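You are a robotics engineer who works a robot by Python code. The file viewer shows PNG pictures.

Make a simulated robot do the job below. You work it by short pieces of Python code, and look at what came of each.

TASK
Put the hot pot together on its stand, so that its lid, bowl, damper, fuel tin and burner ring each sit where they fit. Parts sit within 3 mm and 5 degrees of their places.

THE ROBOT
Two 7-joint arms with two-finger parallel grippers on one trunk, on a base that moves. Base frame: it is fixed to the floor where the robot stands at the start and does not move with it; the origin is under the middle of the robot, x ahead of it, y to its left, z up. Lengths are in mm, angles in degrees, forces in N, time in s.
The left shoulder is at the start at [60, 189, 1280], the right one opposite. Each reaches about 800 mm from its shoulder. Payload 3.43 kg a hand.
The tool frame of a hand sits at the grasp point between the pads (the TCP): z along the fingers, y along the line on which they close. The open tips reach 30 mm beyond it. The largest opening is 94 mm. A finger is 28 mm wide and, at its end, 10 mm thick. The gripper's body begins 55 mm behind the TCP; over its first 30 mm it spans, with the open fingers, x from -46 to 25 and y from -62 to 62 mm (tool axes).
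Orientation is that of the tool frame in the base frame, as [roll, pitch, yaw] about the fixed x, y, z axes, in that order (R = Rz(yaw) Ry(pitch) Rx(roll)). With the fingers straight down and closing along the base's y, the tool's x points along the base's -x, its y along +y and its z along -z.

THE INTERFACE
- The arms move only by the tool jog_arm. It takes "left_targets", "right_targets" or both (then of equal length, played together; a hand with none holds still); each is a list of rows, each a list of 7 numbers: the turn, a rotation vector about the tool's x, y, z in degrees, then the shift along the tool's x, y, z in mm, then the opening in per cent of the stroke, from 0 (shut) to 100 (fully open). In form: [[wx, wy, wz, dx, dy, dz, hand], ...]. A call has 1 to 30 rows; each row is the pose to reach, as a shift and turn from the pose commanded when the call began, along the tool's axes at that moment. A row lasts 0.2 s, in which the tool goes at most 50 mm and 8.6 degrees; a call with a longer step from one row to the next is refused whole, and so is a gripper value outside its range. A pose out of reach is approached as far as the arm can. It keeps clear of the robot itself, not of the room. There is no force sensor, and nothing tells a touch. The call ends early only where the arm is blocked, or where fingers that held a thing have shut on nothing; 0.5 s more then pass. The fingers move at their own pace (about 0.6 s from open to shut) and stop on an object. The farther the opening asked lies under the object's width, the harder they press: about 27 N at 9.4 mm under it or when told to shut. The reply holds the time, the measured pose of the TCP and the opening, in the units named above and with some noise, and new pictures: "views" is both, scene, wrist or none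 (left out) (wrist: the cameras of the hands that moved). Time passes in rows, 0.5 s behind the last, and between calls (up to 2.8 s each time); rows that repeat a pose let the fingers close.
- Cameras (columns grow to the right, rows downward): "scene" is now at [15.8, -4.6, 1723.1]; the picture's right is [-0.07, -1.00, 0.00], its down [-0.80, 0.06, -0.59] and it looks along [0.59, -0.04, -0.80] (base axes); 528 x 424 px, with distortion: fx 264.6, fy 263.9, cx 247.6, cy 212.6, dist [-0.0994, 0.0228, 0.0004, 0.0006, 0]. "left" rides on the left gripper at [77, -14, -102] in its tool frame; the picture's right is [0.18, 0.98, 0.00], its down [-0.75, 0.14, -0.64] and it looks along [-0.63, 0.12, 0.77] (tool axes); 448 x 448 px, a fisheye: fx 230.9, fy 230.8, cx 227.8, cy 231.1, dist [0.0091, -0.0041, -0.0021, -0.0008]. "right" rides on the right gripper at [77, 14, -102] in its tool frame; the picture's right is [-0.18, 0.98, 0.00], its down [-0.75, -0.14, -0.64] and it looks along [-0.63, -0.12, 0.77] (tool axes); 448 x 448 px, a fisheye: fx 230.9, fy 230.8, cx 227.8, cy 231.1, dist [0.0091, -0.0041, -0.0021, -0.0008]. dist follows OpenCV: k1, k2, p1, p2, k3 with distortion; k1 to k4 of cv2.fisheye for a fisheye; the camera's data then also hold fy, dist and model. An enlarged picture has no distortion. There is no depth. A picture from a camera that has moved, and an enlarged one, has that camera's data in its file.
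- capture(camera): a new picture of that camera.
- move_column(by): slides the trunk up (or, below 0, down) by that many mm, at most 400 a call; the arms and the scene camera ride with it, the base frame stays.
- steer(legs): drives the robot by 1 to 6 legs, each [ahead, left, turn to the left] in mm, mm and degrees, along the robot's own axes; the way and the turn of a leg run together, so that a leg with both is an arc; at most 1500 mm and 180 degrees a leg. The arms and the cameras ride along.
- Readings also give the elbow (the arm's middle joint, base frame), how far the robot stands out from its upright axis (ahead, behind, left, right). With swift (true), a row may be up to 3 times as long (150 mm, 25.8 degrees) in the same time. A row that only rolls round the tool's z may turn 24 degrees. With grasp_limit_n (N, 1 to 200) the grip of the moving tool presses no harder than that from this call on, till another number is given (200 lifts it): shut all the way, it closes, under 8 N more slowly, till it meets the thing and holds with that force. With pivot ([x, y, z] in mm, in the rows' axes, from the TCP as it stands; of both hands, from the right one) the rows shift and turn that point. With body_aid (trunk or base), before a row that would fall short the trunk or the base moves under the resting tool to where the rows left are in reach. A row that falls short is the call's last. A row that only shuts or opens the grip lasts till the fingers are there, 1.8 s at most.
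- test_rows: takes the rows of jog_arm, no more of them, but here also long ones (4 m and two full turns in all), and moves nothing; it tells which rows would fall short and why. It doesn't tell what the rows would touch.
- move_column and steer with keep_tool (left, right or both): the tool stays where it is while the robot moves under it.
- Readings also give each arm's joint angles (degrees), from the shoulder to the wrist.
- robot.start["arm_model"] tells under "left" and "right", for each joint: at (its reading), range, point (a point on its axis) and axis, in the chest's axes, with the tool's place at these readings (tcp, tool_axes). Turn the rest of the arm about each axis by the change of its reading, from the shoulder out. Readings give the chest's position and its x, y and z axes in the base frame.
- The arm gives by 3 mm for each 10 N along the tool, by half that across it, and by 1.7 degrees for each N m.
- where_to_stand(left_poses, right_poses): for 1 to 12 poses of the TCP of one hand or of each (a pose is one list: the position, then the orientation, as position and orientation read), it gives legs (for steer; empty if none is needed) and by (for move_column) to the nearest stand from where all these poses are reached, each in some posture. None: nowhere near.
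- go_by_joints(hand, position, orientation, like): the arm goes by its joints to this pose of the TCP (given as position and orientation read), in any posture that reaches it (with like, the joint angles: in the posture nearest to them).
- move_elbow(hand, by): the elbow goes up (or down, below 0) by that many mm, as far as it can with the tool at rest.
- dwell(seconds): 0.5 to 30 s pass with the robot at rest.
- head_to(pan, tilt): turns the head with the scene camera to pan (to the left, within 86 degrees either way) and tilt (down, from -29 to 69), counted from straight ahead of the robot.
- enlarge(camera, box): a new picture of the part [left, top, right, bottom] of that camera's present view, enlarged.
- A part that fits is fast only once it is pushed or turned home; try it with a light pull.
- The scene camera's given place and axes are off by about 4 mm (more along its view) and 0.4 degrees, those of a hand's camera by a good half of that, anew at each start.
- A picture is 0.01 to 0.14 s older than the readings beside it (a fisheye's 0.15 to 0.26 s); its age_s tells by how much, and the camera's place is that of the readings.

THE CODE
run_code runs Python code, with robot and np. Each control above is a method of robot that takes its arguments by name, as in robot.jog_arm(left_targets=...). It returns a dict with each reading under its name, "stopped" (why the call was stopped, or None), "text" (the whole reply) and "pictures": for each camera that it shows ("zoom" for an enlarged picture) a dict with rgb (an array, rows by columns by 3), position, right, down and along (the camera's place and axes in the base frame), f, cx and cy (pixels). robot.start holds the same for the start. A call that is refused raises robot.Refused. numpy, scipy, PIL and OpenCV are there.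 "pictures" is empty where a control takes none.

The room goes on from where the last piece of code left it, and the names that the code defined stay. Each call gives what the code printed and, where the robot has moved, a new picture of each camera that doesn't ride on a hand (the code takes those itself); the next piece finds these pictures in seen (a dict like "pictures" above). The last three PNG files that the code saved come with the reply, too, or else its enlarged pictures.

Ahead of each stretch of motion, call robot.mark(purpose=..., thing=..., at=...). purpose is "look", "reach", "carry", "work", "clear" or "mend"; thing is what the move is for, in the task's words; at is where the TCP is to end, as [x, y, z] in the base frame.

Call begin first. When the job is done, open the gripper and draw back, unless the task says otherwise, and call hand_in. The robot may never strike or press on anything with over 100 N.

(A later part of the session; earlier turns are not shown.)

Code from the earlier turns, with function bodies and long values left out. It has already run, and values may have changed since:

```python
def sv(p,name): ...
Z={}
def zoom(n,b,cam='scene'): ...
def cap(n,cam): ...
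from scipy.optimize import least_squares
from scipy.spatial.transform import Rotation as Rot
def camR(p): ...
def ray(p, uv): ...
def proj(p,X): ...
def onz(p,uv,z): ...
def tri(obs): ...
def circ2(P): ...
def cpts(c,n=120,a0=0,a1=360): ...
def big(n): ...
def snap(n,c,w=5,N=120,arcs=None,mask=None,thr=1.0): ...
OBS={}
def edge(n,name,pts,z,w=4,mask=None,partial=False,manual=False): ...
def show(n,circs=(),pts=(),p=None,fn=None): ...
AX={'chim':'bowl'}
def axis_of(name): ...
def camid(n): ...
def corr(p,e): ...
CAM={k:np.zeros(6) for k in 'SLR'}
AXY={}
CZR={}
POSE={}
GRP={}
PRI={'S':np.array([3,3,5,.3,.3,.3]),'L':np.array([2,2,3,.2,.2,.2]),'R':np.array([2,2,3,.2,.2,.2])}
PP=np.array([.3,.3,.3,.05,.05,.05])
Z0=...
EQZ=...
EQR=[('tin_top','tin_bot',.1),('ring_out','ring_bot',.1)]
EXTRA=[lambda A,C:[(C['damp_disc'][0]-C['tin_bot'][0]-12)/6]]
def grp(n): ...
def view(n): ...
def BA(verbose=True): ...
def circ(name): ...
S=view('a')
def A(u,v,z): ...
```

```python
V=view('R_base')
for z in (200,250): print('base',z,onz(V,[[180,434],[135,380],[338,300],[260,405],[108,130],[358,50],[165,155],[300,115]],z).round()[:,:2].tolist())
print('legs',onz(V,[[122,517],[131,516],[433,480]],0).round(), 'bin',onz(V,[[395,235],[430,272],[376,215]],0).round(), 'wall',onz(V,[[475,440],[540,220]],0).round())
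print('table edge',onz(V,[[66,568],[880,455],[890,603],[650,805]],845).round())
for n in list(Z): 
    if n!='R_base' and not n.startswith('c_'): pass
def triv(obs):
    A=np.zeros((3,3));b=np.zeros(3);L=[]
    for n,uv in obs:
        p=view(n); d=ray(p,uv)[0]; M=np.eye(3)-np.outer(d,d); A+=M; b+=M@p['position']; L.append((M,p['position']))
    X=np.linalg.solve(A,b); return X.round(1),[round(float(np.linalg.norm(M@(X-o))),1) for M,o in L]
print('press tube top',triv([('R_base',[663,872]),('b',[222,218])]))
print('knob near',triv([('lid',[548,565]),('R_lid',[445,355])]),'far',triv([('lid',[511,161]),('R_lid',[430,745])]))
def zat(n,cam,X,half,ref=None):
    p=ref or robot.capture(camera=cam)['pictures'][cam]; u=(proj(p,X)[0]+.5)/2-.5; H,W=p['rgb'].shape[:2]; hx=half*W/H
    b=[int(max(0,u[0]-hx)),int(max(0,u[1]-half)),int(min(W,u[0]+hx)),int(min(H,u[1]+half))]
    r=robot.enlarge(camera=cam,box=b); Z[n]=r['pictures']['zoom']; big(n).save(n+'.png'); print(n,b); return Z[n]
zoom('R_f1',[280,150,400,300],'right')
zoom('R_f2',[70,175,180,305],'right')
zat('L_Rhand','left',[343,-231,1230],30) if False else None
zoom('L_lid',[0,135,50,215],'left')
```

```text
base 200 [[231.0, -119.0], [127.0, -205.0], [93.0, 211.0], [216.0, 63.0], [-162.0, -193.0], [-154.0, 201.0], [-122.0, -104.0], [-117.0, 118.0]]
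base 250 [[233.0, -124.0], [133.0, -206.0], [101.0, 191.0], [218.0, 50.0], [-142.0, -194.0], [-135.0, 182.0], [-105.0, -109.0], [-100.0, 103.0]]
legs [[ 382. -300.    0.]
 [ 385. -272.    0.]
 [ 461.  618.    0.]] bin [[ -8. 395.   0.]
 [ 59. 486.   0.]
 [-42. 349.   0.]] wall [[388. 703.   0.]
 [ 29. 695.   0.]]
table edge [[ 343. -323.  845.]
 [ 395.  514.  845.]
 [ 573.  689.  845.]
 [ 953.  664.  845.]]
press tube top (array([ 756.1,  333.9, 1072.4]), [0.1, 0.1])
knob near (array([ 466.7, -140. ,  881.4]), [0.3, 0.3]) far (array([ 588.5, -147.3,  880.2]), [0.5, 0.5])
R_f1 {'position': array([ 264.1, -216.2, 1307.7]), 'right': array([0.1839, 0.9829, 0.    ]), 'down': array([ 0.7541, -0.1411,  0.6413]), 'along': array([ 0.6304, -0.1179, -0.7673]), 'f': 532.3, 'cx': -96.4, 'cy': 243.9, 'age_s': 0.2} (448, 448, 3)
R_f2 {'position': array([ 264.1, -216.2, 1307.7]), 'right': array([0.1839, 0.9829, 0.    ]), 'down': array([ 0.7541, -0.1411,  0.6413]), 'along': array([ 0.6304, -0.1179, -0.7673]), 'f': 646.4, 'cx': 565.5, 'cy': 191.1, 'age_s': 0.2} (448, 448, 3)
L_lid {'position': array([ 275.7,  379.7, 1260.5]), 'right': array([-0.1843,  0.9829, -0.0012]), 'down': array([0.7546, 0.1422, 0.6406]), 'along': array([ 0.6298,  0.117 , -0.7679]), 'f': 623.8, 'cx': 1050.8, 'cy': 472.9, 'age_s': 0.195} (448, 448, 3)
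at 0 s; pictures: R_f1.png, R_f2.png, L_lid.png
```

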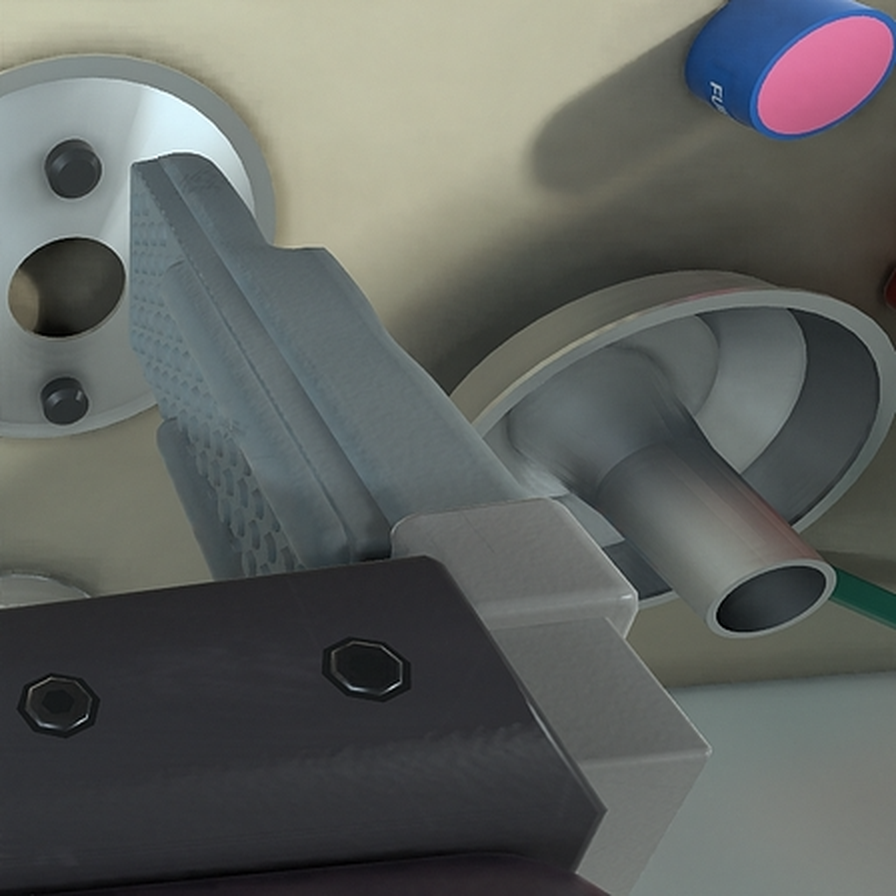

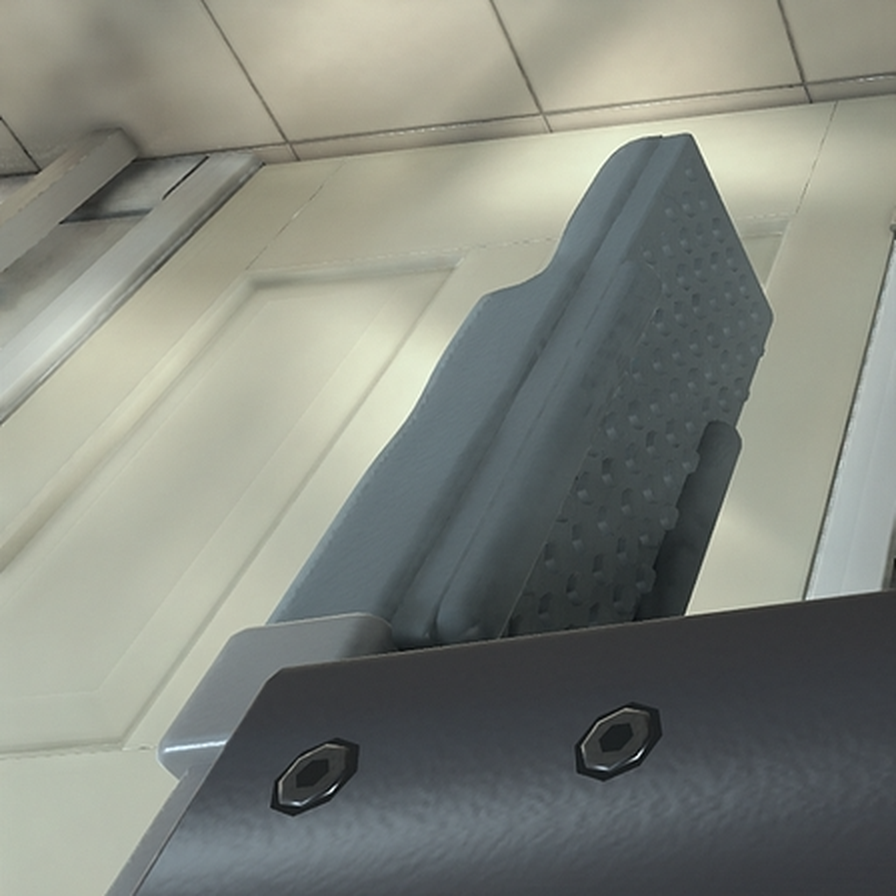

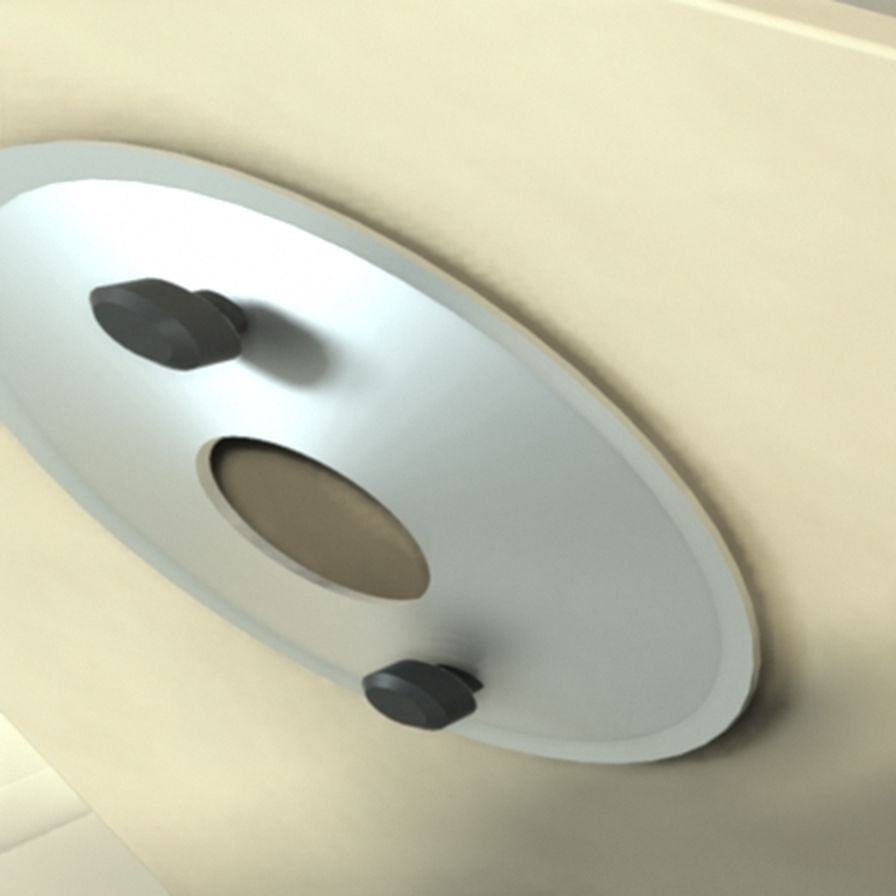

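```python
def RM(o): return Rot.from_euler('xyz',o,degrees=True).as_matrix()
st=robot.start; Pr=np.array(st['right_position']); Rr=RM(st['right_orientation'])
print('cam in tool',(Z['R0']['position']-Pr)@Rr, camR(Z['R0'])@Rr)
Pl=np.array(st['left_position']); Rl=RM(st['left_orientation'])
print('cam in tool',(Z['L0']['position']-Pl)@Rl, camR(Z['L0'])@Rl)
def tool_plane(n,uv,ax,val,P,R,raw=False):
    p=Z[n] if raw else view(n); o=(p['position']-P)@R; d=ray(p,uv)@R; t=(val-o[ax])/d[:,ax]; return (o+d*t[:,None]).round(1)
print('f1 inner',tool_plane('R_f1',[[133,163],[131,343],[170,267],[158,428]],1,47,Pr,Rr))
print('f2 inner',tool_plane('R_f2',[[692,135],[773,318],[655,275],[738,430]],1,-47,Pr,Rr))
print('f1 side',tool_plane('R_f1',[[133,163],[200,157],[272,246],[325,250],[390,335],[515,495],[555,500],[637,600],[710,750]],0,14,Pr,Rr))
print('f2 side',tool_plane('R_f2',[[692,135],[630,143],[545,272],[485,296],[415,410],[268,622],[235,632],[160,750]],0,14,Pr,Rr))
print('scene side',tool_plane('S_Rhand',[[188,758],[160,760],[273,562],[252,576],[195,581],[212,550],[265,510],[225,510]],0,14,Pr,Rr))
for a,b in [([346,549],[367,668]),([439,543],[58,705])]:
    X,e=triv([('S_Rhand',a),('R_f1',b)]); print((X-Pr)@Rr,e)
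X,e=triv([('S_Rhand',[754,523]),('R_f2',[315,776])]); print((X-Pr)@Rr,e)
print('knob near',triv([('lid',[548,565]),('R_lid',[445,355]),('L_lid',[135,333])]),'far',triv([('lid',[511,161]),('R_lid',[430,745]),('L_lid',[393,707])]))
zat('L_knob','left',[467,-140,872],9); zat('R_damp','right',[630,557,865],12); zat('R_knob','right',[588,-147,875],14)
```

```text
cam in tool [  78.52412557   15.3        -100.83720397] [[-1.83899720e-01  9.82900000e-01  3.20965886e-04]
 [-7.55218131e-01 -1.41100000e-01 -6.39982871e-01]
 [-6.29059849e-01 -1.17900000e-01  7.68399086e-01]]
cam in tool [  78.19995153  -13.16384413 -101.26366964] [[ 0.18258186  0.98322017  0.00151867]
 [-0.75372783  0.14088276 -0.64191648]
 [-0.63134252  0.11590061  0.76679927]]
f1 inner [[ 13.8  47.   36.8]
 [-15.   47.   37.1]
 [  8.6  47.   17.3]
 [-19.   47.   20.7]]
f2 inner [[ 17.4 -47.   28.7]
 [ -8.3 -47.   28.2]
 [ 13.  -47.    7.5]
 [ -9.2 -47.    8.2]]
f1 side [[ 14.   46.9  36.4]
 [ 14.   55.2  34.7]
 [ 14.   56.    9.1]
 [ 14.   60.8   6.4]
 [ 14.   60.5 -11.4]
 [ 14.   60.2 -35.7]
 [ 14.   62.7 -36.9]
 [ 14.   62.5 -47.9]
 [ 14.   59.8 -60.4]]
f2 side [[ 14.  -50.4  35.9]
 [ 14.  -58.5  36.7]
 [ 14.  -59.4   9.9]
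 [ 14.  -65.    7. ]
 [ 14.  -64.5 -11. ]
 [ 14.  -65.3 -35.9]
 [ 14.  -67.8 -36.5]
 [ 14.  -67.3 -47.2]]
scene side [[ 14.   46.2  34.7]
 [ 14.   52.4  34.7]
 [ 14.   44.7 -40.9]
 [ 14.   47.9 -36.3]
 [ 14.   59.3 -35.8]
 [ 14.   58.1 -46.5]
 [ 14.   50.5 -59.2]
 [ 14.   58.5 -60. ]]
[ 24.9954166   37.8        -59.94371651] [0.3, 0.3]
[ 24.79559144  19.9        -59.8433676 ] [0.3, 0.3]
[ 24.39663925 -42.         -59.24267038] [0.2, 0.2]
knob near (array([ 466.3, -140. ,  882.4]), [0.3, 0.3, 0.1]) far (array([ 586.3, -147.3,  883.2]), [0.8, 0.7, 0.2])
L_knob [0, 149, 14, 167]
Traceback (most recent call last):
  File "code13", line 17, in <module>
    zat('L_knob','left',[467,-140,872],9); zat('R_damp','right',[630,557,865],12); zat('R_knob','right',[588,-147,875],14)
                                           ~~~^^^^^^^^^^^^^^^^^^^^^^^^^^^^^^^^^^^
  File "code12", line 17, in zat
    r=robot.enlarge(camera=cam,box=b); Z[n]=r['pictures']['zoom']; big(n).save(n+'.png'); print(n,b); return Z[n]
Refused: 456 is not a number from 0 to 448
at 0 s; pictures: L_knob.png
```

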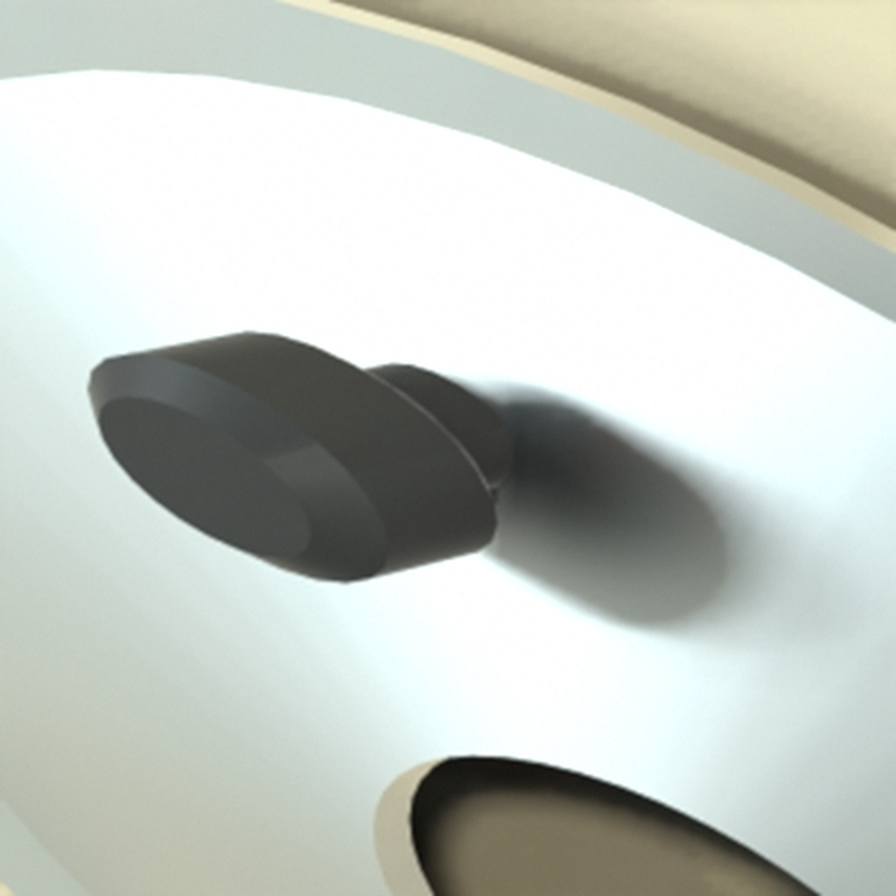

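```python
for i in range(3):
    r=robot.capture(camera='right'); print({k:v for k,v in r.items() if k not in('pictures',)}, r['pictures']['right']['position'])
AM=robot.start['arm_model']
def fk(hand,q,pts=False):
    m=AM[hand]; R=np.eye(3); t=np.zeros(3); PT=[]
    for i in range(7):
        a=np.array(m['axis'][i]); p=np.array(m['point'][i]); PT.append(R@p+t)
        Ri=Rot.from_rotvec(a/np.linalg.norm(a)*np.radians(q[i]-m['at'][i])).as_matrix()
        t=t+R@(p-Ri@p); R=R@Ri
    o=(R@np.array(m['tcp'])+t, R@np.array(m['tool_axes']).T)
    return o+(np.array(PT),) if pts else o
ch=np.array(st['chest position']); CA=np.array(st['chest axes'])
for h in('left','right'): print(h, ch+np.array(AM[h]['tcp'])@CA, st[h+'_position'])
print(robot.test_rows(right_targets=[[0,0,0,-134,378,300,80]])['text'])
print(robot.test_rows(left_targets=[[0,0,0,-123,-246,260,80]])['text'])
edge('L_knob','kn1_top',[[98,420],[130,397],[200,418],[270,473],[311,535],[285,561],[200,528],[130,473]],882.5,manual=True)
edge('L_knob','kn1_hi',[[89,385],[110,358],[170,360],[250,396],[330,460],[386,545],[345,581]],880,manual=True)
edge('L_knob','kn1_lo',[[255,333],[310,343],[370,372],[440,428],[485,485],[496,530]],871,manual=True)
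Z0.update(kn1_top=882.5,kn1_hi=880,kn1_lo=871)
edge('R_lid','kn1_top',[[412,358],[445,324],[478,352],[445,386]],882.5)
edge('lid','kn1_top',[[517,565],[548,539],[579,566],[548,592]],882.5)
edge('L_lid','lid_out',[[60,142],[300,207],[550,378],[720,570],[755,680],[620,763],[500,743],[200,582],[20,443]],851.5,w=3,mask=lambda u,v:not(350<u<480 and v>650) and v>0.62*u+180)
edge('L_lid','lid_hole',[[196,462],[230,437],[330,468],[430,575],[400,601],[290,568]],871.5,w=3)
BA()
```

```text
{'stopped': None, 'text': 'taken', 'taken': ''} [ 264.1 -216.2 1307.7]
{'stopped': None, 'text': 'taken', 'taken': ''} [ 264.1 -216.2 1307.7]
{'stopped': None, 'text': 'taken', 'taken': ''} [ 264.1 -216.2 1307.7]
left [ 352.7808   394.4404  1160.65185] [353.7, 393.0, 1159.1]
right [ 341.5272  -231.1364  1207.37595] [342.8, -231.5, 1207.0]
every row is in reach
every row is in reach
L_knob kn1_top z 882.5 [ 467.7 -146.2    7.7] sd 0.27 8
L_knob kn1_hi z 880 [ 467.5 -145.7   11. ] sd 0.13 7
L_knob kn1_lo z 871 [ 466.7 -143.7   10.9] sd 0.10 6
R_lid kn1_top z 882.5 [ 467.3 -139.9    7.7] sd 0.05 99
lid kn1_top z 882.5 [ 473.5 -150.7    8.1] sd 0.23 64
L_lid lid_out z 851.5 [ 430.  -122.1  197.3] sd 0.00 3
L_lid lid_hole z 871.5 [ 528.2 -149.9   27.3] sd 0.15 106
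  res lid lid_out 0.41
  res stand stand_top_out 0.44
  res lid kn1_top 0.33
  res L_lid lid_out 2.37
cost 103.5
S [-3.16  1.81  1.57 -0.27 -0.36  0.24] [1.65 1.56 2.66 0.07 0.1  0.12]
L [-0.59  0.05 -0.68 -0.09  0.3   0.22] [1.89 1.47 2.16 0.09 0.11 0.11]
R [-0.59  0.68  0.11  0.22  0.09  0.04] [1.82 1.47 2.08 0.08 0.11 0.11]
bowl [654.3 121.8] [2.6 1.7] bowl_floor z854.7(3.1) r62.2 | bowl_in z912.1(2.8) r92.7 | bowl_knee z876.9(3.0) r86.2 | bowl_out z912.0(2.8) r100.5 | chim_in z994.6(2.5) r20.0 | chim_knee z916.2(2.9) r26.2 | chim_out z994.6(2.5) r23.6
damp [631. 557.] [3.  2.9] damp_disc z856.9(3.4) r29.6
kn1 [ 466.1 -139.5] [2.1 1.8] kn1_hi z879.9(2.9) r10.9 | kn1_lo z869.5(3.0) r10.8 | kn1_top z882.7(2.9) r7.7
lid [ 526.2 -143.2] [2.3 1.8] lid_cone z852.1(3.0) r90.3 | lid_hole z871.7(3.0) r27.0 | lid_out z851.7(3.1) r99.5
ring [827.2  99.1] [3.4 1.9] ring_bot z845.6(3.0) r29.3 | ring_in z871.5(3.0) r14.0 | ring_neck z871.5(3.0) r18.0 | ring_neckb z858.4(3.0) r18.1 | ring_out z858.4(3.0) r29.3
stand [ 798.6 -189.1] [3.3 2.2] stand_band_i z912.4(2.9) r54.0 | stand_band_o z912.4(3.0) r58.4 | stand_base z848.7(3.1) r72.3 | stand_top_out z928.0(2.8) r58.7
tin [476.5 147.5] [2.1 1.5] tin_bot z845.6(3.0) r25.0 | tin_pink z886.6(2.9) r22.6 | tin_top z886.4(2.9) r25.1
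at 0 s; pictures: scene
```

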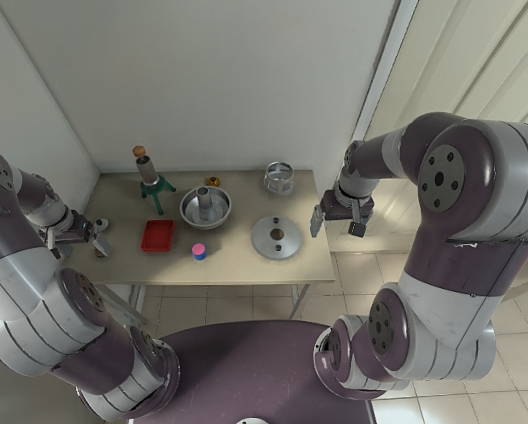

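```python
OBS.pop(('L_lid','lid_out')); OBS.pop(('lid','kn1_top'))
zoom('R_wall',[130,150,230,270],'right')
zoom('S_wall',[305,215,385,300])
zoom('S_door',[300,0,440,200])
```

```text
R_wall {'position': array([ 264.1, -216.2, 1307.7]), 'right': array([0.1839, 0.9829, 0.    ]), 'down': array([ 0.7541, -0.1411,  0.6413]), 'along': array([ 0.6304, -0.1179, -0.7673]), 'f': 783.4, 'cx': 404.3, 'cy': 306.0, 'age_s': 0.2} (448, 448, 3)
S_wall {'position': array([  15.8,   -4.6, 1723.1]), 'right': array([-7.250e-02, -9.974e-01,  5.000e-04]), 'down': array([-0.8025,  0.058 , -0.5938]), 'along': array([ 0.5922, -0.0435, -0.8046]), 'f': 1271.5, 'cx': -216.9, 'cy': -11.7, 'age_s': 0.039} (425, 528, 3)
S_door {'position': array([  15.8,   -4.6, 1723.1]), 'right': array([-7.250e-02, -9.974e-01,  5.000e-04]), 'down': array([-0.8025,  0.058 , -0.5938]), 'along': array([ 0.5922, -0.0435, -0.8046]), 'f': 503.9, 'cx': 11.5, 'cy': 449.1, 'age_s': 0.039} (425, 528, 3)
at 0 s; pictures: R_wall.png, S_wall.png, S_door.png
```

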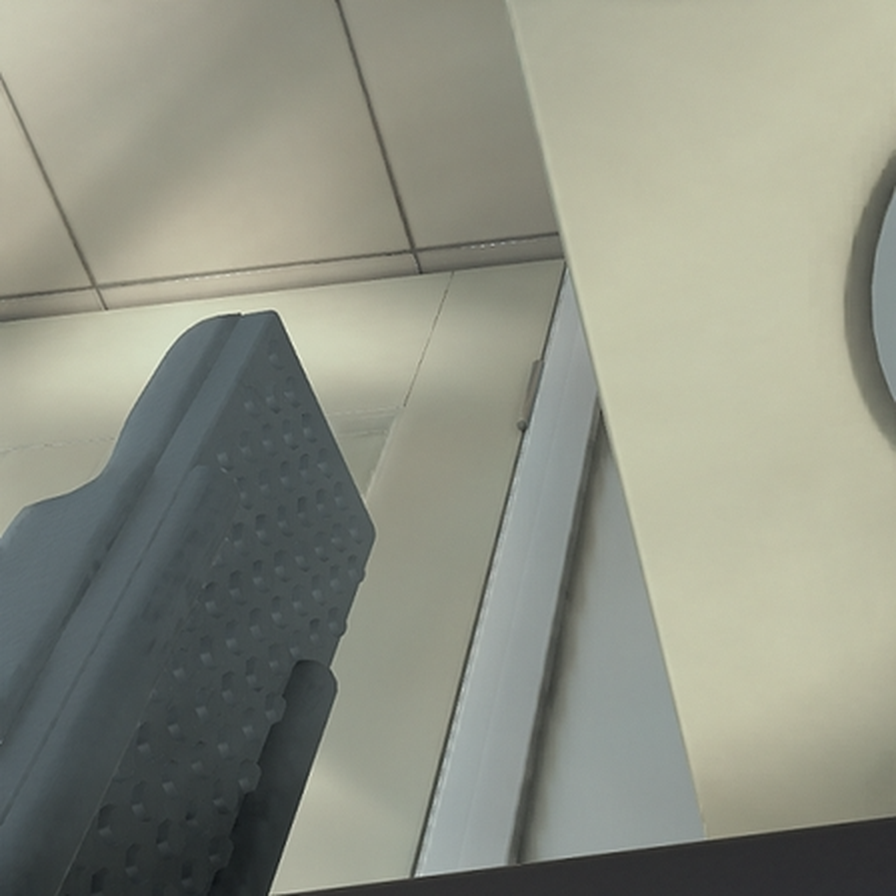

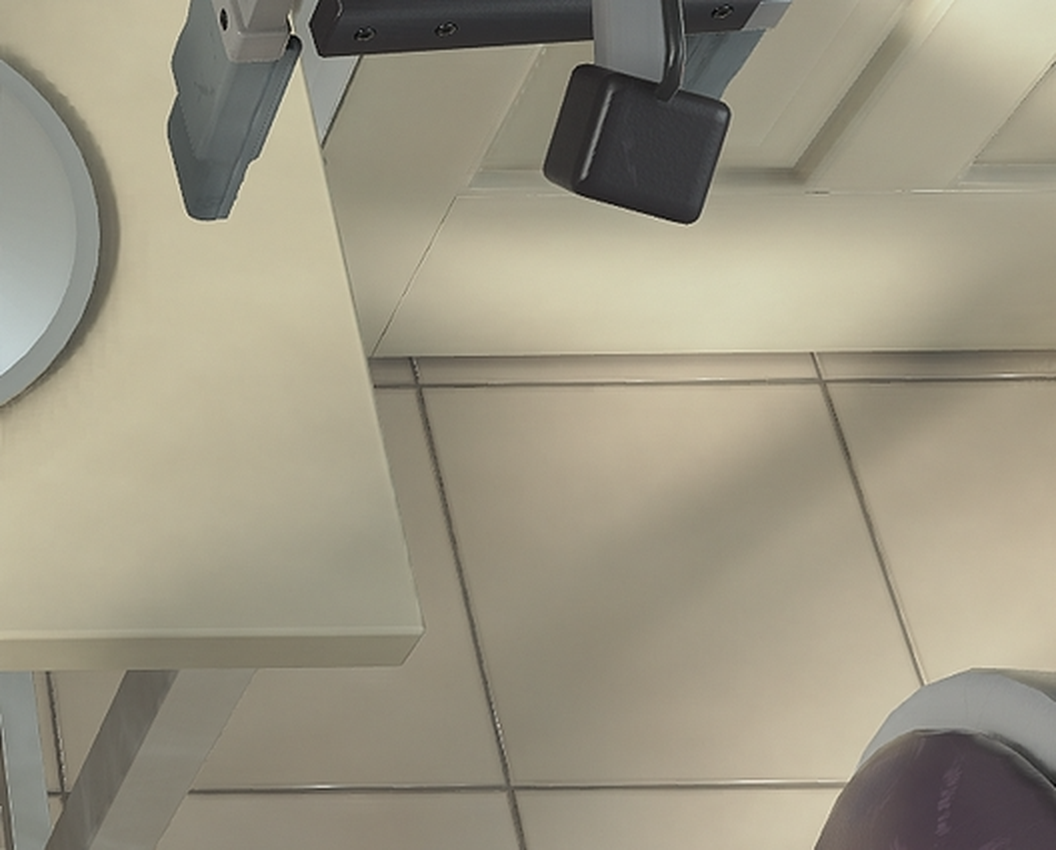

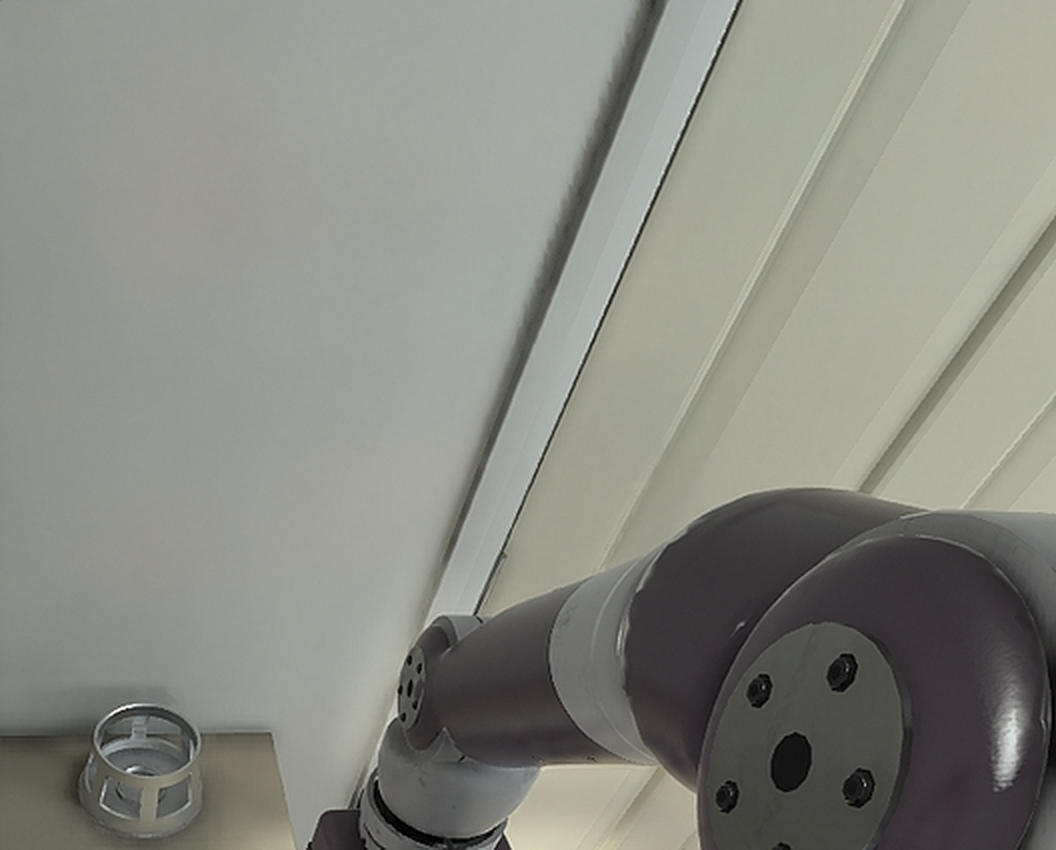

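```python
print(onz(view('R_wall'),[[562,260],[0,322],[413,250],[95,285]],0).round(),onz(view('S_wall'),[[372,357],[1050,350],[419,385],[822,380]],0).round())
print(onz(view('R_wall'),[[562,260],[0,322]],8).round(),onz(view('S_wall'),[[372,357],[1050,350]],8).round())
print(triv([('R_wall',[413,250]),('S_wall',[419,385])]),triv([('R_wall',[95,285]),('S_wall',[822,380])]))
print('back edge',onz(view('stand'),[[0,289],[1050,279]],845.5).round())
```

```text
[[  878.  -559.     0.]
 [  842. -1095.     0.]
 [  843.  -689.     0.]
 [  823.  -989.     0.]] [[  870.  -659.     0.]
 [  837. -1169.    -0.]
 [  844.  -688.     0.]
 [  825.  -989.     0.]]
[[  874.  -556.     8.]
 [  839. -1090.     8.]] [[  866.  -656.     8.]
 [  833. -1163.     8.]]
(array([ 845.3, -689.9,   -3.5]), [0.4, 0.4]) (array([ 804.4, -963.8,   43.8]), [0.2, 0.2])
back edge [[ 898.  -79.  845.]
 [ 880. -340.  846.]]
at 0 s; pictures: none, as the robot has not moved
```

```python
zoom('S_corner',[60,120,130,185])
zoom('R_corner',[330,100,448,300],'right')
zoom('L_corner',[260,220,340,290],'left')
```

```text
S_corner {'position': array([  15.8,   -4.6, 1723.1]), 'right': array([-7.250e-02, -9.974e-01,  5.000e-04]), 'down': array([-0.8025,  0.058 , -0.5938]), 'along': array([ 0.5922, -0.0435, -0.8046]), 'f': 1592.8, 'cx': 1226.8, 'cy': 594.9, 'age_s': 0.039} (425, 528, 3)
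R_corner {'position': array([ 264.1, -216.2, 1307.7]), 'right': array([0.1839, 0.9829, 0.    ]), 'down': array([ 0.7541, -0.1411,  0.6413]), 'along': array([ 0.6304, -0.1179, -0.7673]), 'f': 299.5, 'cx': -107.4, 'cy': 309.2, 'age_s': 0.2} (448, 448, 3)
L_corner {'position': array([ 275.7,  379.7, 1260.5]), 'right': array([-0.1843,  0.9829, -0.0012]), 'down': array([0.7546, 0.1422, 0.6406]), 'along': array([ 0.6298,  0.117 , -0.7679]), 'f': 1122.0, 'cx': -158.1, 'cy': 93.8, 'age_s': 0.195} (448, 448, 3)
at 0 s; pictures: S_corner.png, R_corner.png, L_corner.png
```

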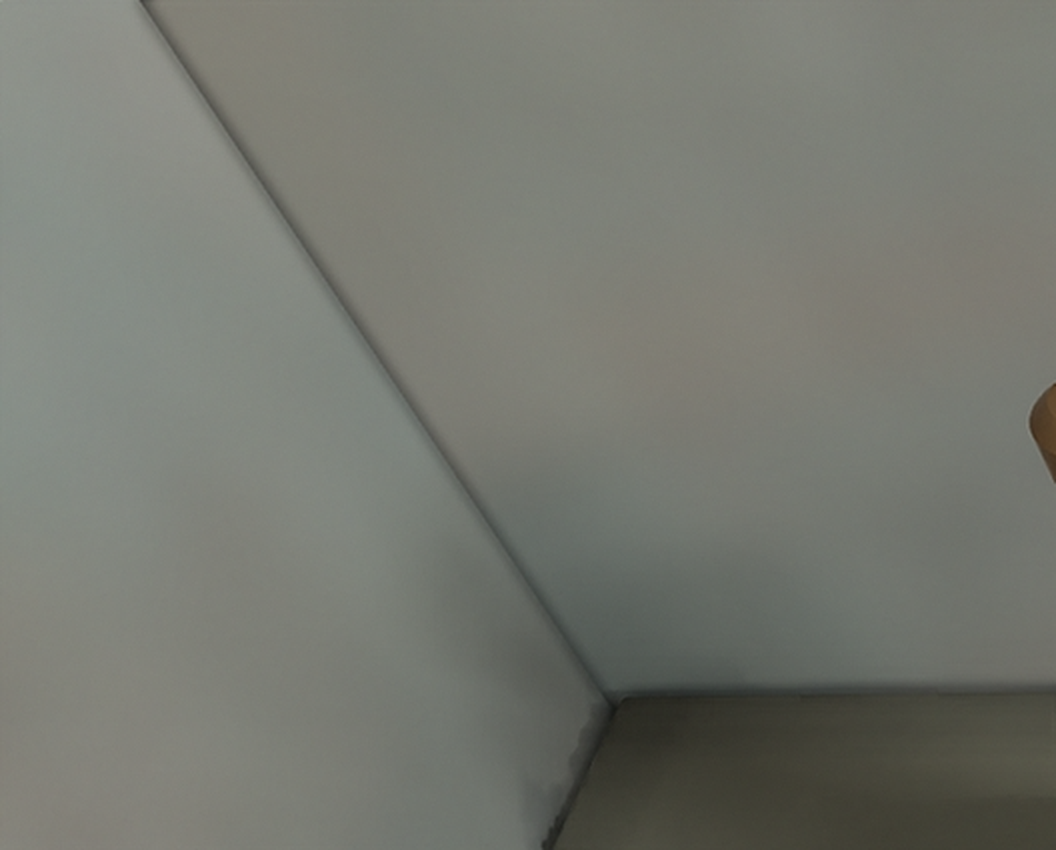

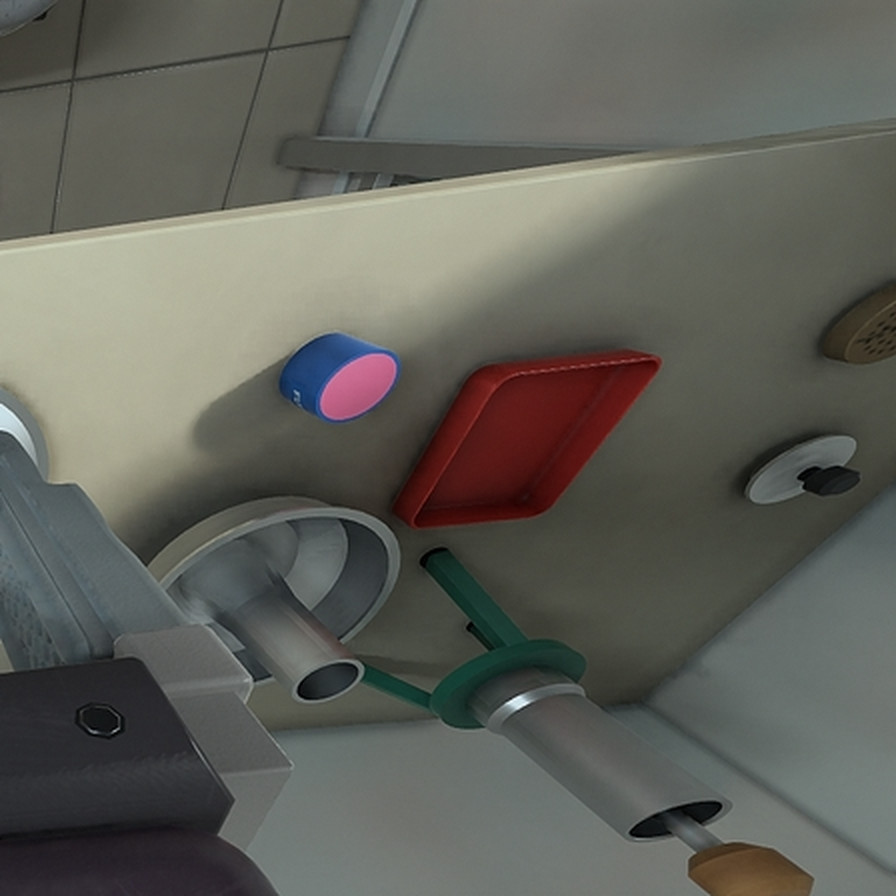

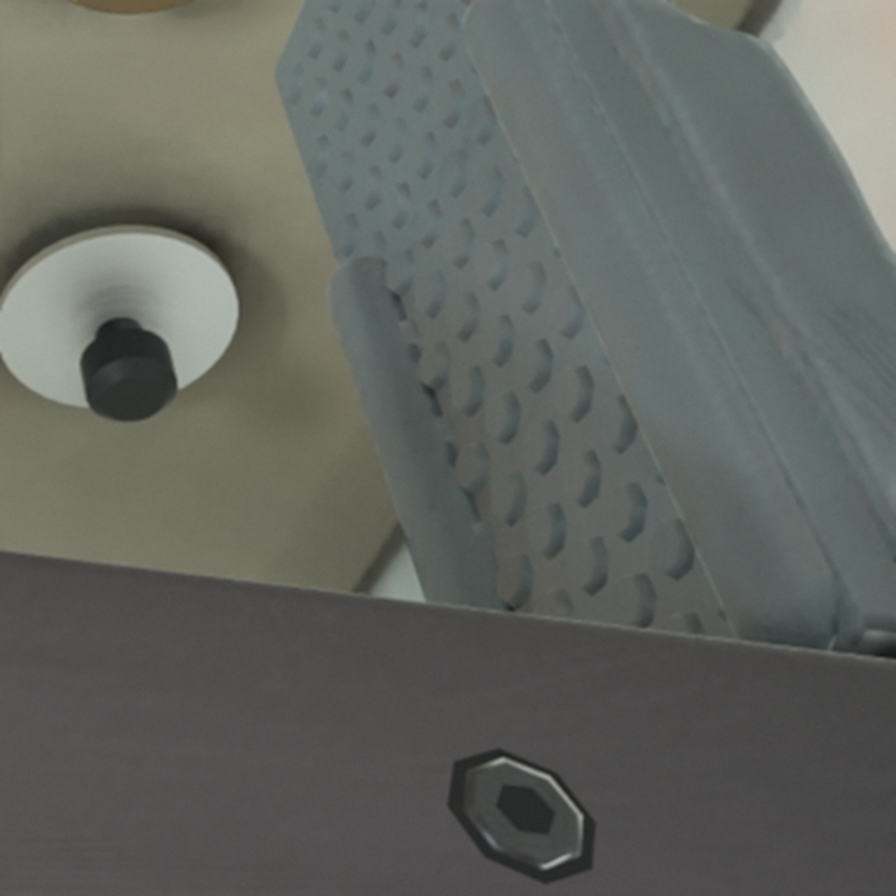

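```python
edge('R_corner','damp_disc',[[748,492],[770,463],[810,441],[845,436],[857,447],[765,503],[795,497]],857,w=2,mask=lambda u,v:not(u>797 and v>460))
EXTRA.clear(); BA()
def vline(obs):
    A=[];b=[]
    for n,uv in obs:
        p=view(n)
        for d in ray(p,uv):
            nn=np.array([-d[1],d[0]]);nn/=np.linalg.norm(nn); A.append(nn); b.append(nn@p['position'][:2]); print(n,round(np.degrees(np.arctan2(d[1],d[0])),2))
    return np.linalg.lstsq(np.array(A),np.array(b),rcond=None)[0]
print(vline([('S_corner',[[141,0],[607,697],[400,388]]),('R_corner',[[650,707],[894,874],[780,797]])]))
print(triv([('S_corner',[622,699]),('R_corner',[641,703])]))
print(triv([('damper',[522,215]),('L_damper',[434,751]),('R_corner',[839,484])]))
```

```text
R_corner damp_disc z 857 [630.6 551.   30.8] sd 1.01 88
  res lid lid_out 0.38
  res stand stand_top_out 0.43
  res R_corner damp_disc 0.9
cost 104.2
S [-3.49  1.07  2.04 -0.32 -0.33  0.2 ] [1.64 1.51 2.68 0.07 0.1  0.12]
L [-0.69  0.46 -0.84  0.03  0.31  0.17] [1.91 1.45 2.16 0.08 0.11 0.11]
R [-0.74 -0.04  0.05  0.14  0.1   0.03] [1.84 1.44 2.08 0.07 0.1  0.11]
bowl [653.8 121.4] [2.6 1.7] bowl_floor z855.0(3.1) r62.1 | bowl_in z912.4(2.8) r92.6 | bowl_knee z877.3(3.0) r86.0 | bowl_out z912.3(2.8) r100.3 | chim_in z994.9(2.5) r20.0 | chim_knee z916.5(2.9) r26.2 | chim_out z994.9(2.5) r23.6
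damp [632.  557.8] [2.9 2.9] damp_disc z854.3(3.2) r29.9
kn1 [ 465.8 -139.7] [2.1 1.8] kn1_hi z880.4(2.9) r10.9 | kn1_lo z870.0(3.0) r10.8 | kn1_top z883.2(2.9) r7.7
lid [ 526.  -143.4] [2.3 1.8] lid_cone z852.4(3.1) r90.2 | lid_hole z872.1(3.0) r27.0 | lid_out z852.1(3.1) r99.5
ring [826.6  98.8] [3.4 1.9] ring_bot z845.7(3.1) r29.3 | ring_in z871.5(3.0) r13.9 | ring_neck z871.5(3.0) r18.0 | ring_neckb z858.5(3.0) r18.1 | ring_out z858.5(3.0) r29.3
stand [ 798.6 -189.2] [3.3 2.2] stand_band_i z912.1(3.0) r54.0 | stand_band_o z912.1(3.0) r58.3 | stand_base z848.5(3.2) r72.3 | stand_top_out z927.9(2.9) r58.7
tin [476.3 147.2] [2.1 1.5] tin_bot z845.7(3.0) r25.1 | tin_pink z886.6(2.9) r22.6 | tin_top z886.4(2.9) r25.1
S_corner 35.2
S_corner 35.16
S_corner 35.19
R_corner 51.92
R_corner 51.86
R_corner 51.85
[949.50256841 656.66783536]
(array([939.5, 643.5, 848.1]), [0.8, 0.8])
(array([630.9, 556.4, 879.7]), [0.8, 0.6, 0.2])
at 0 s; pictures: none, as the robot has not moved
```

```python
OBS.pop(('R_corner','damp_disc'))
EXTRA.append(lambda A,C:[(C['damp_disc'][0]-C['tin_bot'][0]-9)/2])
def RY(yaw): return Rot.from_euler('z',yaw,degrees=True).as_matrix()@RM([180,0,180])
CMD={'left':dict(p=np.array([352.8,393.8,1159.]),R=RY(0),g=94.),'right':dict(p=np.array([341.6,-231.,1206.5]),R=RY(0),g=94.)}
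LOG=[]
def path(p0,vias,rad=40):
    P=[np.array(p0,float)]+[np.array(v,float) for v in vias]; out=[P[0]]
    for i in range(1,len(P)-1):
        a,b,c=P[i-1:i+2]; la,lc=np.linalg.norm(a-b),np.linalg.norm(c-b); rr=rad[i-1] if hasattr(rad,'__len__') else rad
        s=b+(a-b)/la*min(rr,la*(.5 if i>1 else 1)); e=b+(c-b)/lc*min(rr,lc*(.5 if i<len(P)-2 else 1))
        for t in np.linspace(0,1,15): out.append((1-t)**2*s+2*t*(1-t)*b+t*t*e)
    out.append(P[-1]); out=np.array(out); s=np.r_[0,np.cumsum(np.linalg.norm(np.diff(out,axis=0),axis=1))]; return out,s
def prof(n,a=.25,b=.3):
    t=(np.arange(n)+.5)/n; v=np.minimum(1,np.minimum(t/a,(1-t)/b)); s=np.cumsum(v); return s/s[-1]
def plan(hand,vias,R=None,g=None,vmax=44,rad=40,n=None,rspan=(0,1),gspan=(0,1),wmax=8):
    c=CMD[hand]; R=c['R'] if R is None else R; g=c['g'] if g is None else g
    pts,s=path(c['p'],vias,rad); rv=Rot.from_matrix(c['R'].T@R).as_rotvec(degrees=True)
    for k in ([n] if n else range(1,31)):
        u=prof(k); ur=np.clip((u-rspan[0])/(rspan[1]-rspan[0]),0,1)
        if np.diff(np.r_[0,u]).max()*s[-1]<=vmax and np.diff(np.r_[0,ur]).max()*np.linalg.norm(rv)<=wmax: break
    ug=np.clip((u-gspan[0])/(gspan[1]-gspan[0]),0,1)
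    X=np.stack([np.interp(u*s[-1],s,pts[:,i]) for i in range(3)],1)
    rows=[[*(rv*a),*((x-c['p'])@c['R']),float(np.clip((c['g']+(g-c['g'])*b)/94*100,0,100))] for x,a,b in zip(X,ur,ug)]
    return [[round(float(v),3) for v in r] for r in rows],dict(p=X[-1],R=R,g=g)
def rep(r):
    global last; last=r
    print('stopped',r['stopped'],'t',r['time_s'],'chest',r.get('chest position'),r.get('robot x, y, heading'))
    for h in('left','right'): print(h,r[h+'_position'],r[h+'_orientation'],r[h+'_grip_width'],'cmd',CMD[h]['p'].round(1),'q',r[h+'_joint angles'])
def run(**kw):
    a={};new={}
    for h in('left','right'):
        if h in kw: rows,new[h]=kw.pop(h); a[h+'_targets']=rows
    t=robot.test_rows(**a)['text']
    if t!='every row is in reach': print('NOT RUN:',t); return None
    r=robot.jog_arm(**a,**kw); CMD.update(new); print(len(rows),'rows'); rep(r)
    if r['stopped']: print(r['text'])
    return r
def go(hand,vias,lim=None,**k):
    return run(**{hand:plan(hand,vias,**k)},**({'grasp_limit_n':lim} if lim else {}))
robot.mark(purpose='reach',thing='fuel tin',at=[476,147,896])
r=go('left',[[476.4,147.3,1010],[476.4,147.3,940]],g=76,rad=70)
print(r['text'])
p=cap('L1','left'); LOG.append(('left',r,p))
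zat('L1_tin','left',[476,147,870],60,p)
```

```text
12 rows
stopped None t 3.4 chest [1.3, -0.9, 1279.5] [-3.4, 0.4, -0.0]
left [476.2, 147.7, 940.2] [179.8, 0.0, -179.8] 76.0 cmd [476.4 147.3 940. ] q [-5.8, 53.0, 20.4, 86.0, -0.4, 20.5, 6.4]
right [343.0, -231.2, 1205.8] [180.0, 0.0, -180.0] 94.1 cmd [ 341.6 -231.  1206.5] q [8.6, -1.0, 16.1, 121.1, 0.0, 43.8, -8.7]
time_s: 3.4
left_position: [476.2, 147.7, 940.2]
left_orientation: [179.8, 0.0, -179.8]
left_grip_width: 76.0
left_joint angles: [-5.8, 53.0, 20.4, 86.0, -0.4, 20.5, 6.4]
left_elbow: [344.7, 158.5, 1387.6]
right_position: [343.0, -231.2, 1205.8]
right_orientation: [180.0, 0.0, -180.0]
right_grip_width: 94.1
right_joint angles: [8.6, -1.0, 16.1, 121.1, 0.0, 43.8, -8.7]
right_elbow: [130.3, -198.4, 1582.0]
left joints allow a turn about the tool's z of: [170.0, -160.0]
trunk travel left (down, up): [-852.0, 138.0]
robot x, y, heading: [-3.4, 0.4, -0.0]
stands out: [522.0, 230.0, 260.0, 294.0]
chest position: [1.3, -0.9, 1279.5]
chest axes: [[1.0, 0.0, -0.0016], [0.0, 1.0, 0.0003], [0.0016, -0.0003, 1.0]]
head pan, tilt: [-4.2, 53.5]
L1 {'position': array([ 399.2,  131.5, 1042.4]), 'right': array([-0.1878,  0.9822,  0.0021]), 'down': array([0.7537, 0.1428, 0.6415]), 'along': array([ 0.6298,  0.122 , -0.7671]), 'f': 230.9, 'cx': 227.8, 'cy': 231.1, 'fy': 230.8, 'dist': array([ 0.0091, -0.0041, -0.0021, -0.0008]), 'model': 'fisheye', 'age_s': 0.184} (448, 448, 3)
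L1_tin [168, 108, 288, 228]
at 3 s; pictures: scene, L1.png, L1_tin.png
```

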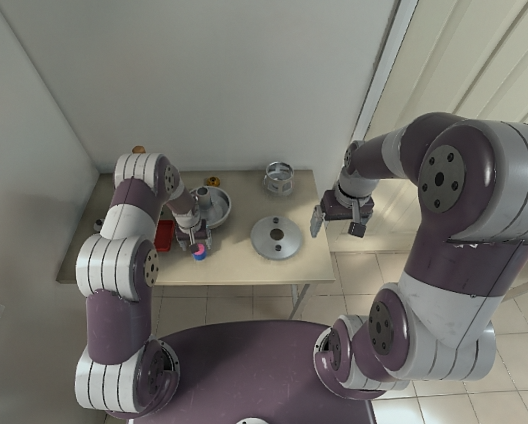

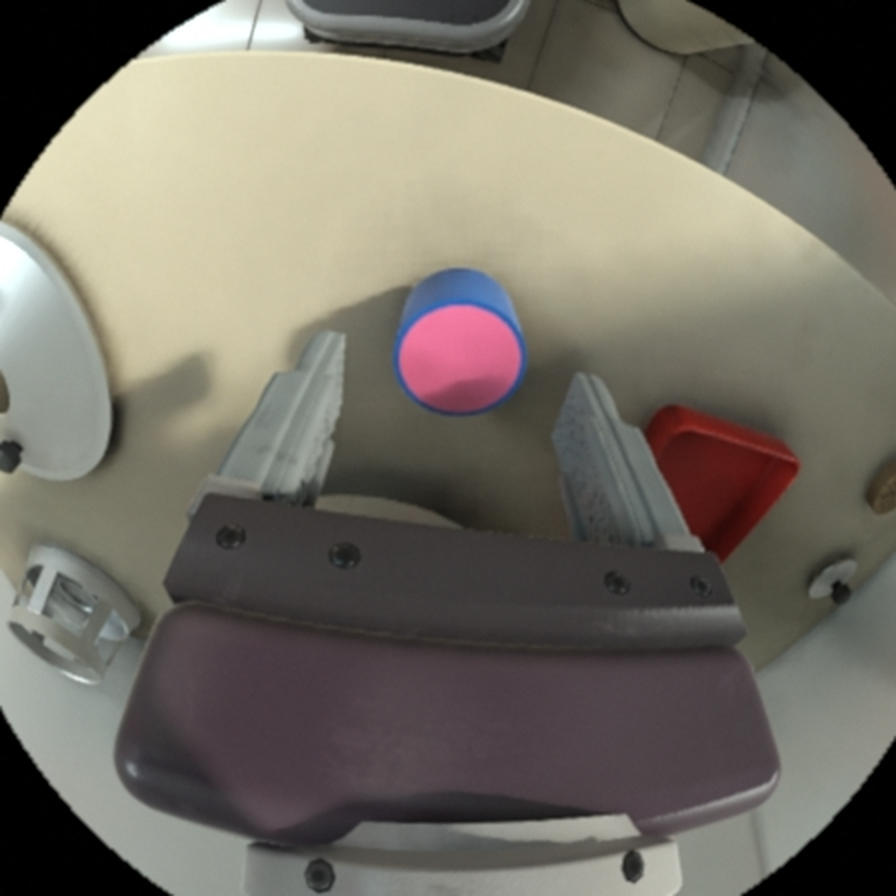

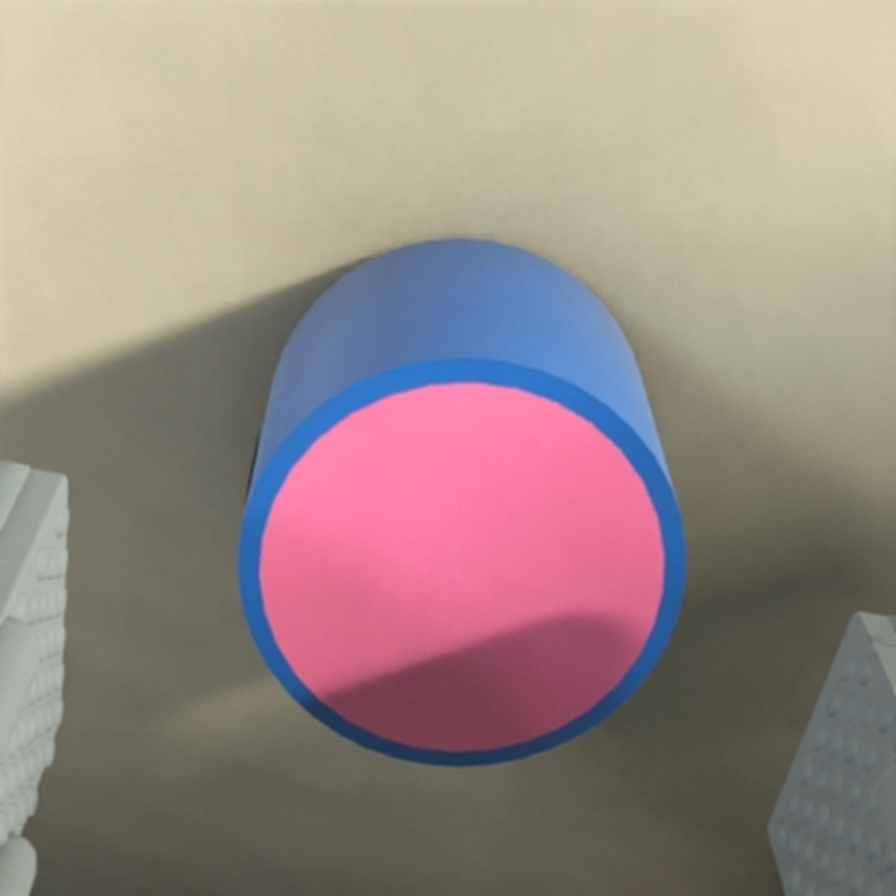

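```python
def grp(n):
    import re
    m=re.match(r'([LRS]\d+)',n); return m.group(1) if m else camid(n)+'0'
def auto(n,name,w=6,arcs=None,mask=None,c=None,store=True,thr=1.0,N=120):
    c=list(c if c is not None else circ(name)); p=view(n); z=c[2]; keep=Z[n]; Z[n]=p
    try:
        for ww in (w,3):
            e=snap(n,c,ww,arcs=arcs,mask=mask,thr=thr,N=N); P=onz(p,e,z)
            for _ in range(3):
                k3,s=circ2(P); r=np.abs(np.hypot(P[:,0]-k3[0],P[:,1]-k3[1])-k3[2]); k=r<max(2.2*s,.03); P=P[k]; e=e[k]
            k3,s=circ2(P); c=[k3[0],k3[1],z,k3[2]]
    finally: Z[n]=keep
    if store: OBS[(n,name)]=e
    print(n,name,np.round(c,1),'sd %.2f'%s,len(e)); return e
edge('L1_tin','tin_pink',[[260,565],[462,382],[665,565],[462,751]],886.5)
edge('L1_tin','tin_top',[[239,565],[462,358],[686,565],[462,767]],886.5)
edge('L1_tin','tin_bot',[[280,360],[340,280],[460,238],[570,275],[630,350]],846,partial=True)
p=Z['L1']
zat('L1_stand','left',[798,-189,885],40,p); zat('L1_damp','left',[631,557,862],17,p); zoom('L1_lid',[0,105,65,245],'left')
for n in['L1_stand','L1_damp','L1_lid']: show(n,[circ(k) for k in CZR],p=view(n))
```

```text
L1_tin tin_pink z 886.5 [478.5 148.7  22.8] sd 0.05 118
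L1_tin tin_top z 886.5 [478.3 148.7  25.2] sd 0.05 115
L1_tin tin_bot z 846 [478.2 148.4  25.2] sd 0.03 41
L1_stand [0, 267, 73, 347]
L1_damp [401, 275, 435, 309]
L1_lid {'position': array([ 399.2,  131.5, 1042.4]), 'right': array([-0.1878,  0.9822,  0.0021]), 'down': array([0.7537, 0.1428, 0.6415]), 'along': array([ 0.6298,  0.122 , -0.7671]), 'f': 200.3, 'cx': 429.4, 'cy': 429.4, 'age_s': 0.184} (448, 448, 3)
at 3 s; pictures: L1_stand_o.png, L1_damp_o.png, L1_lid_o.png
```

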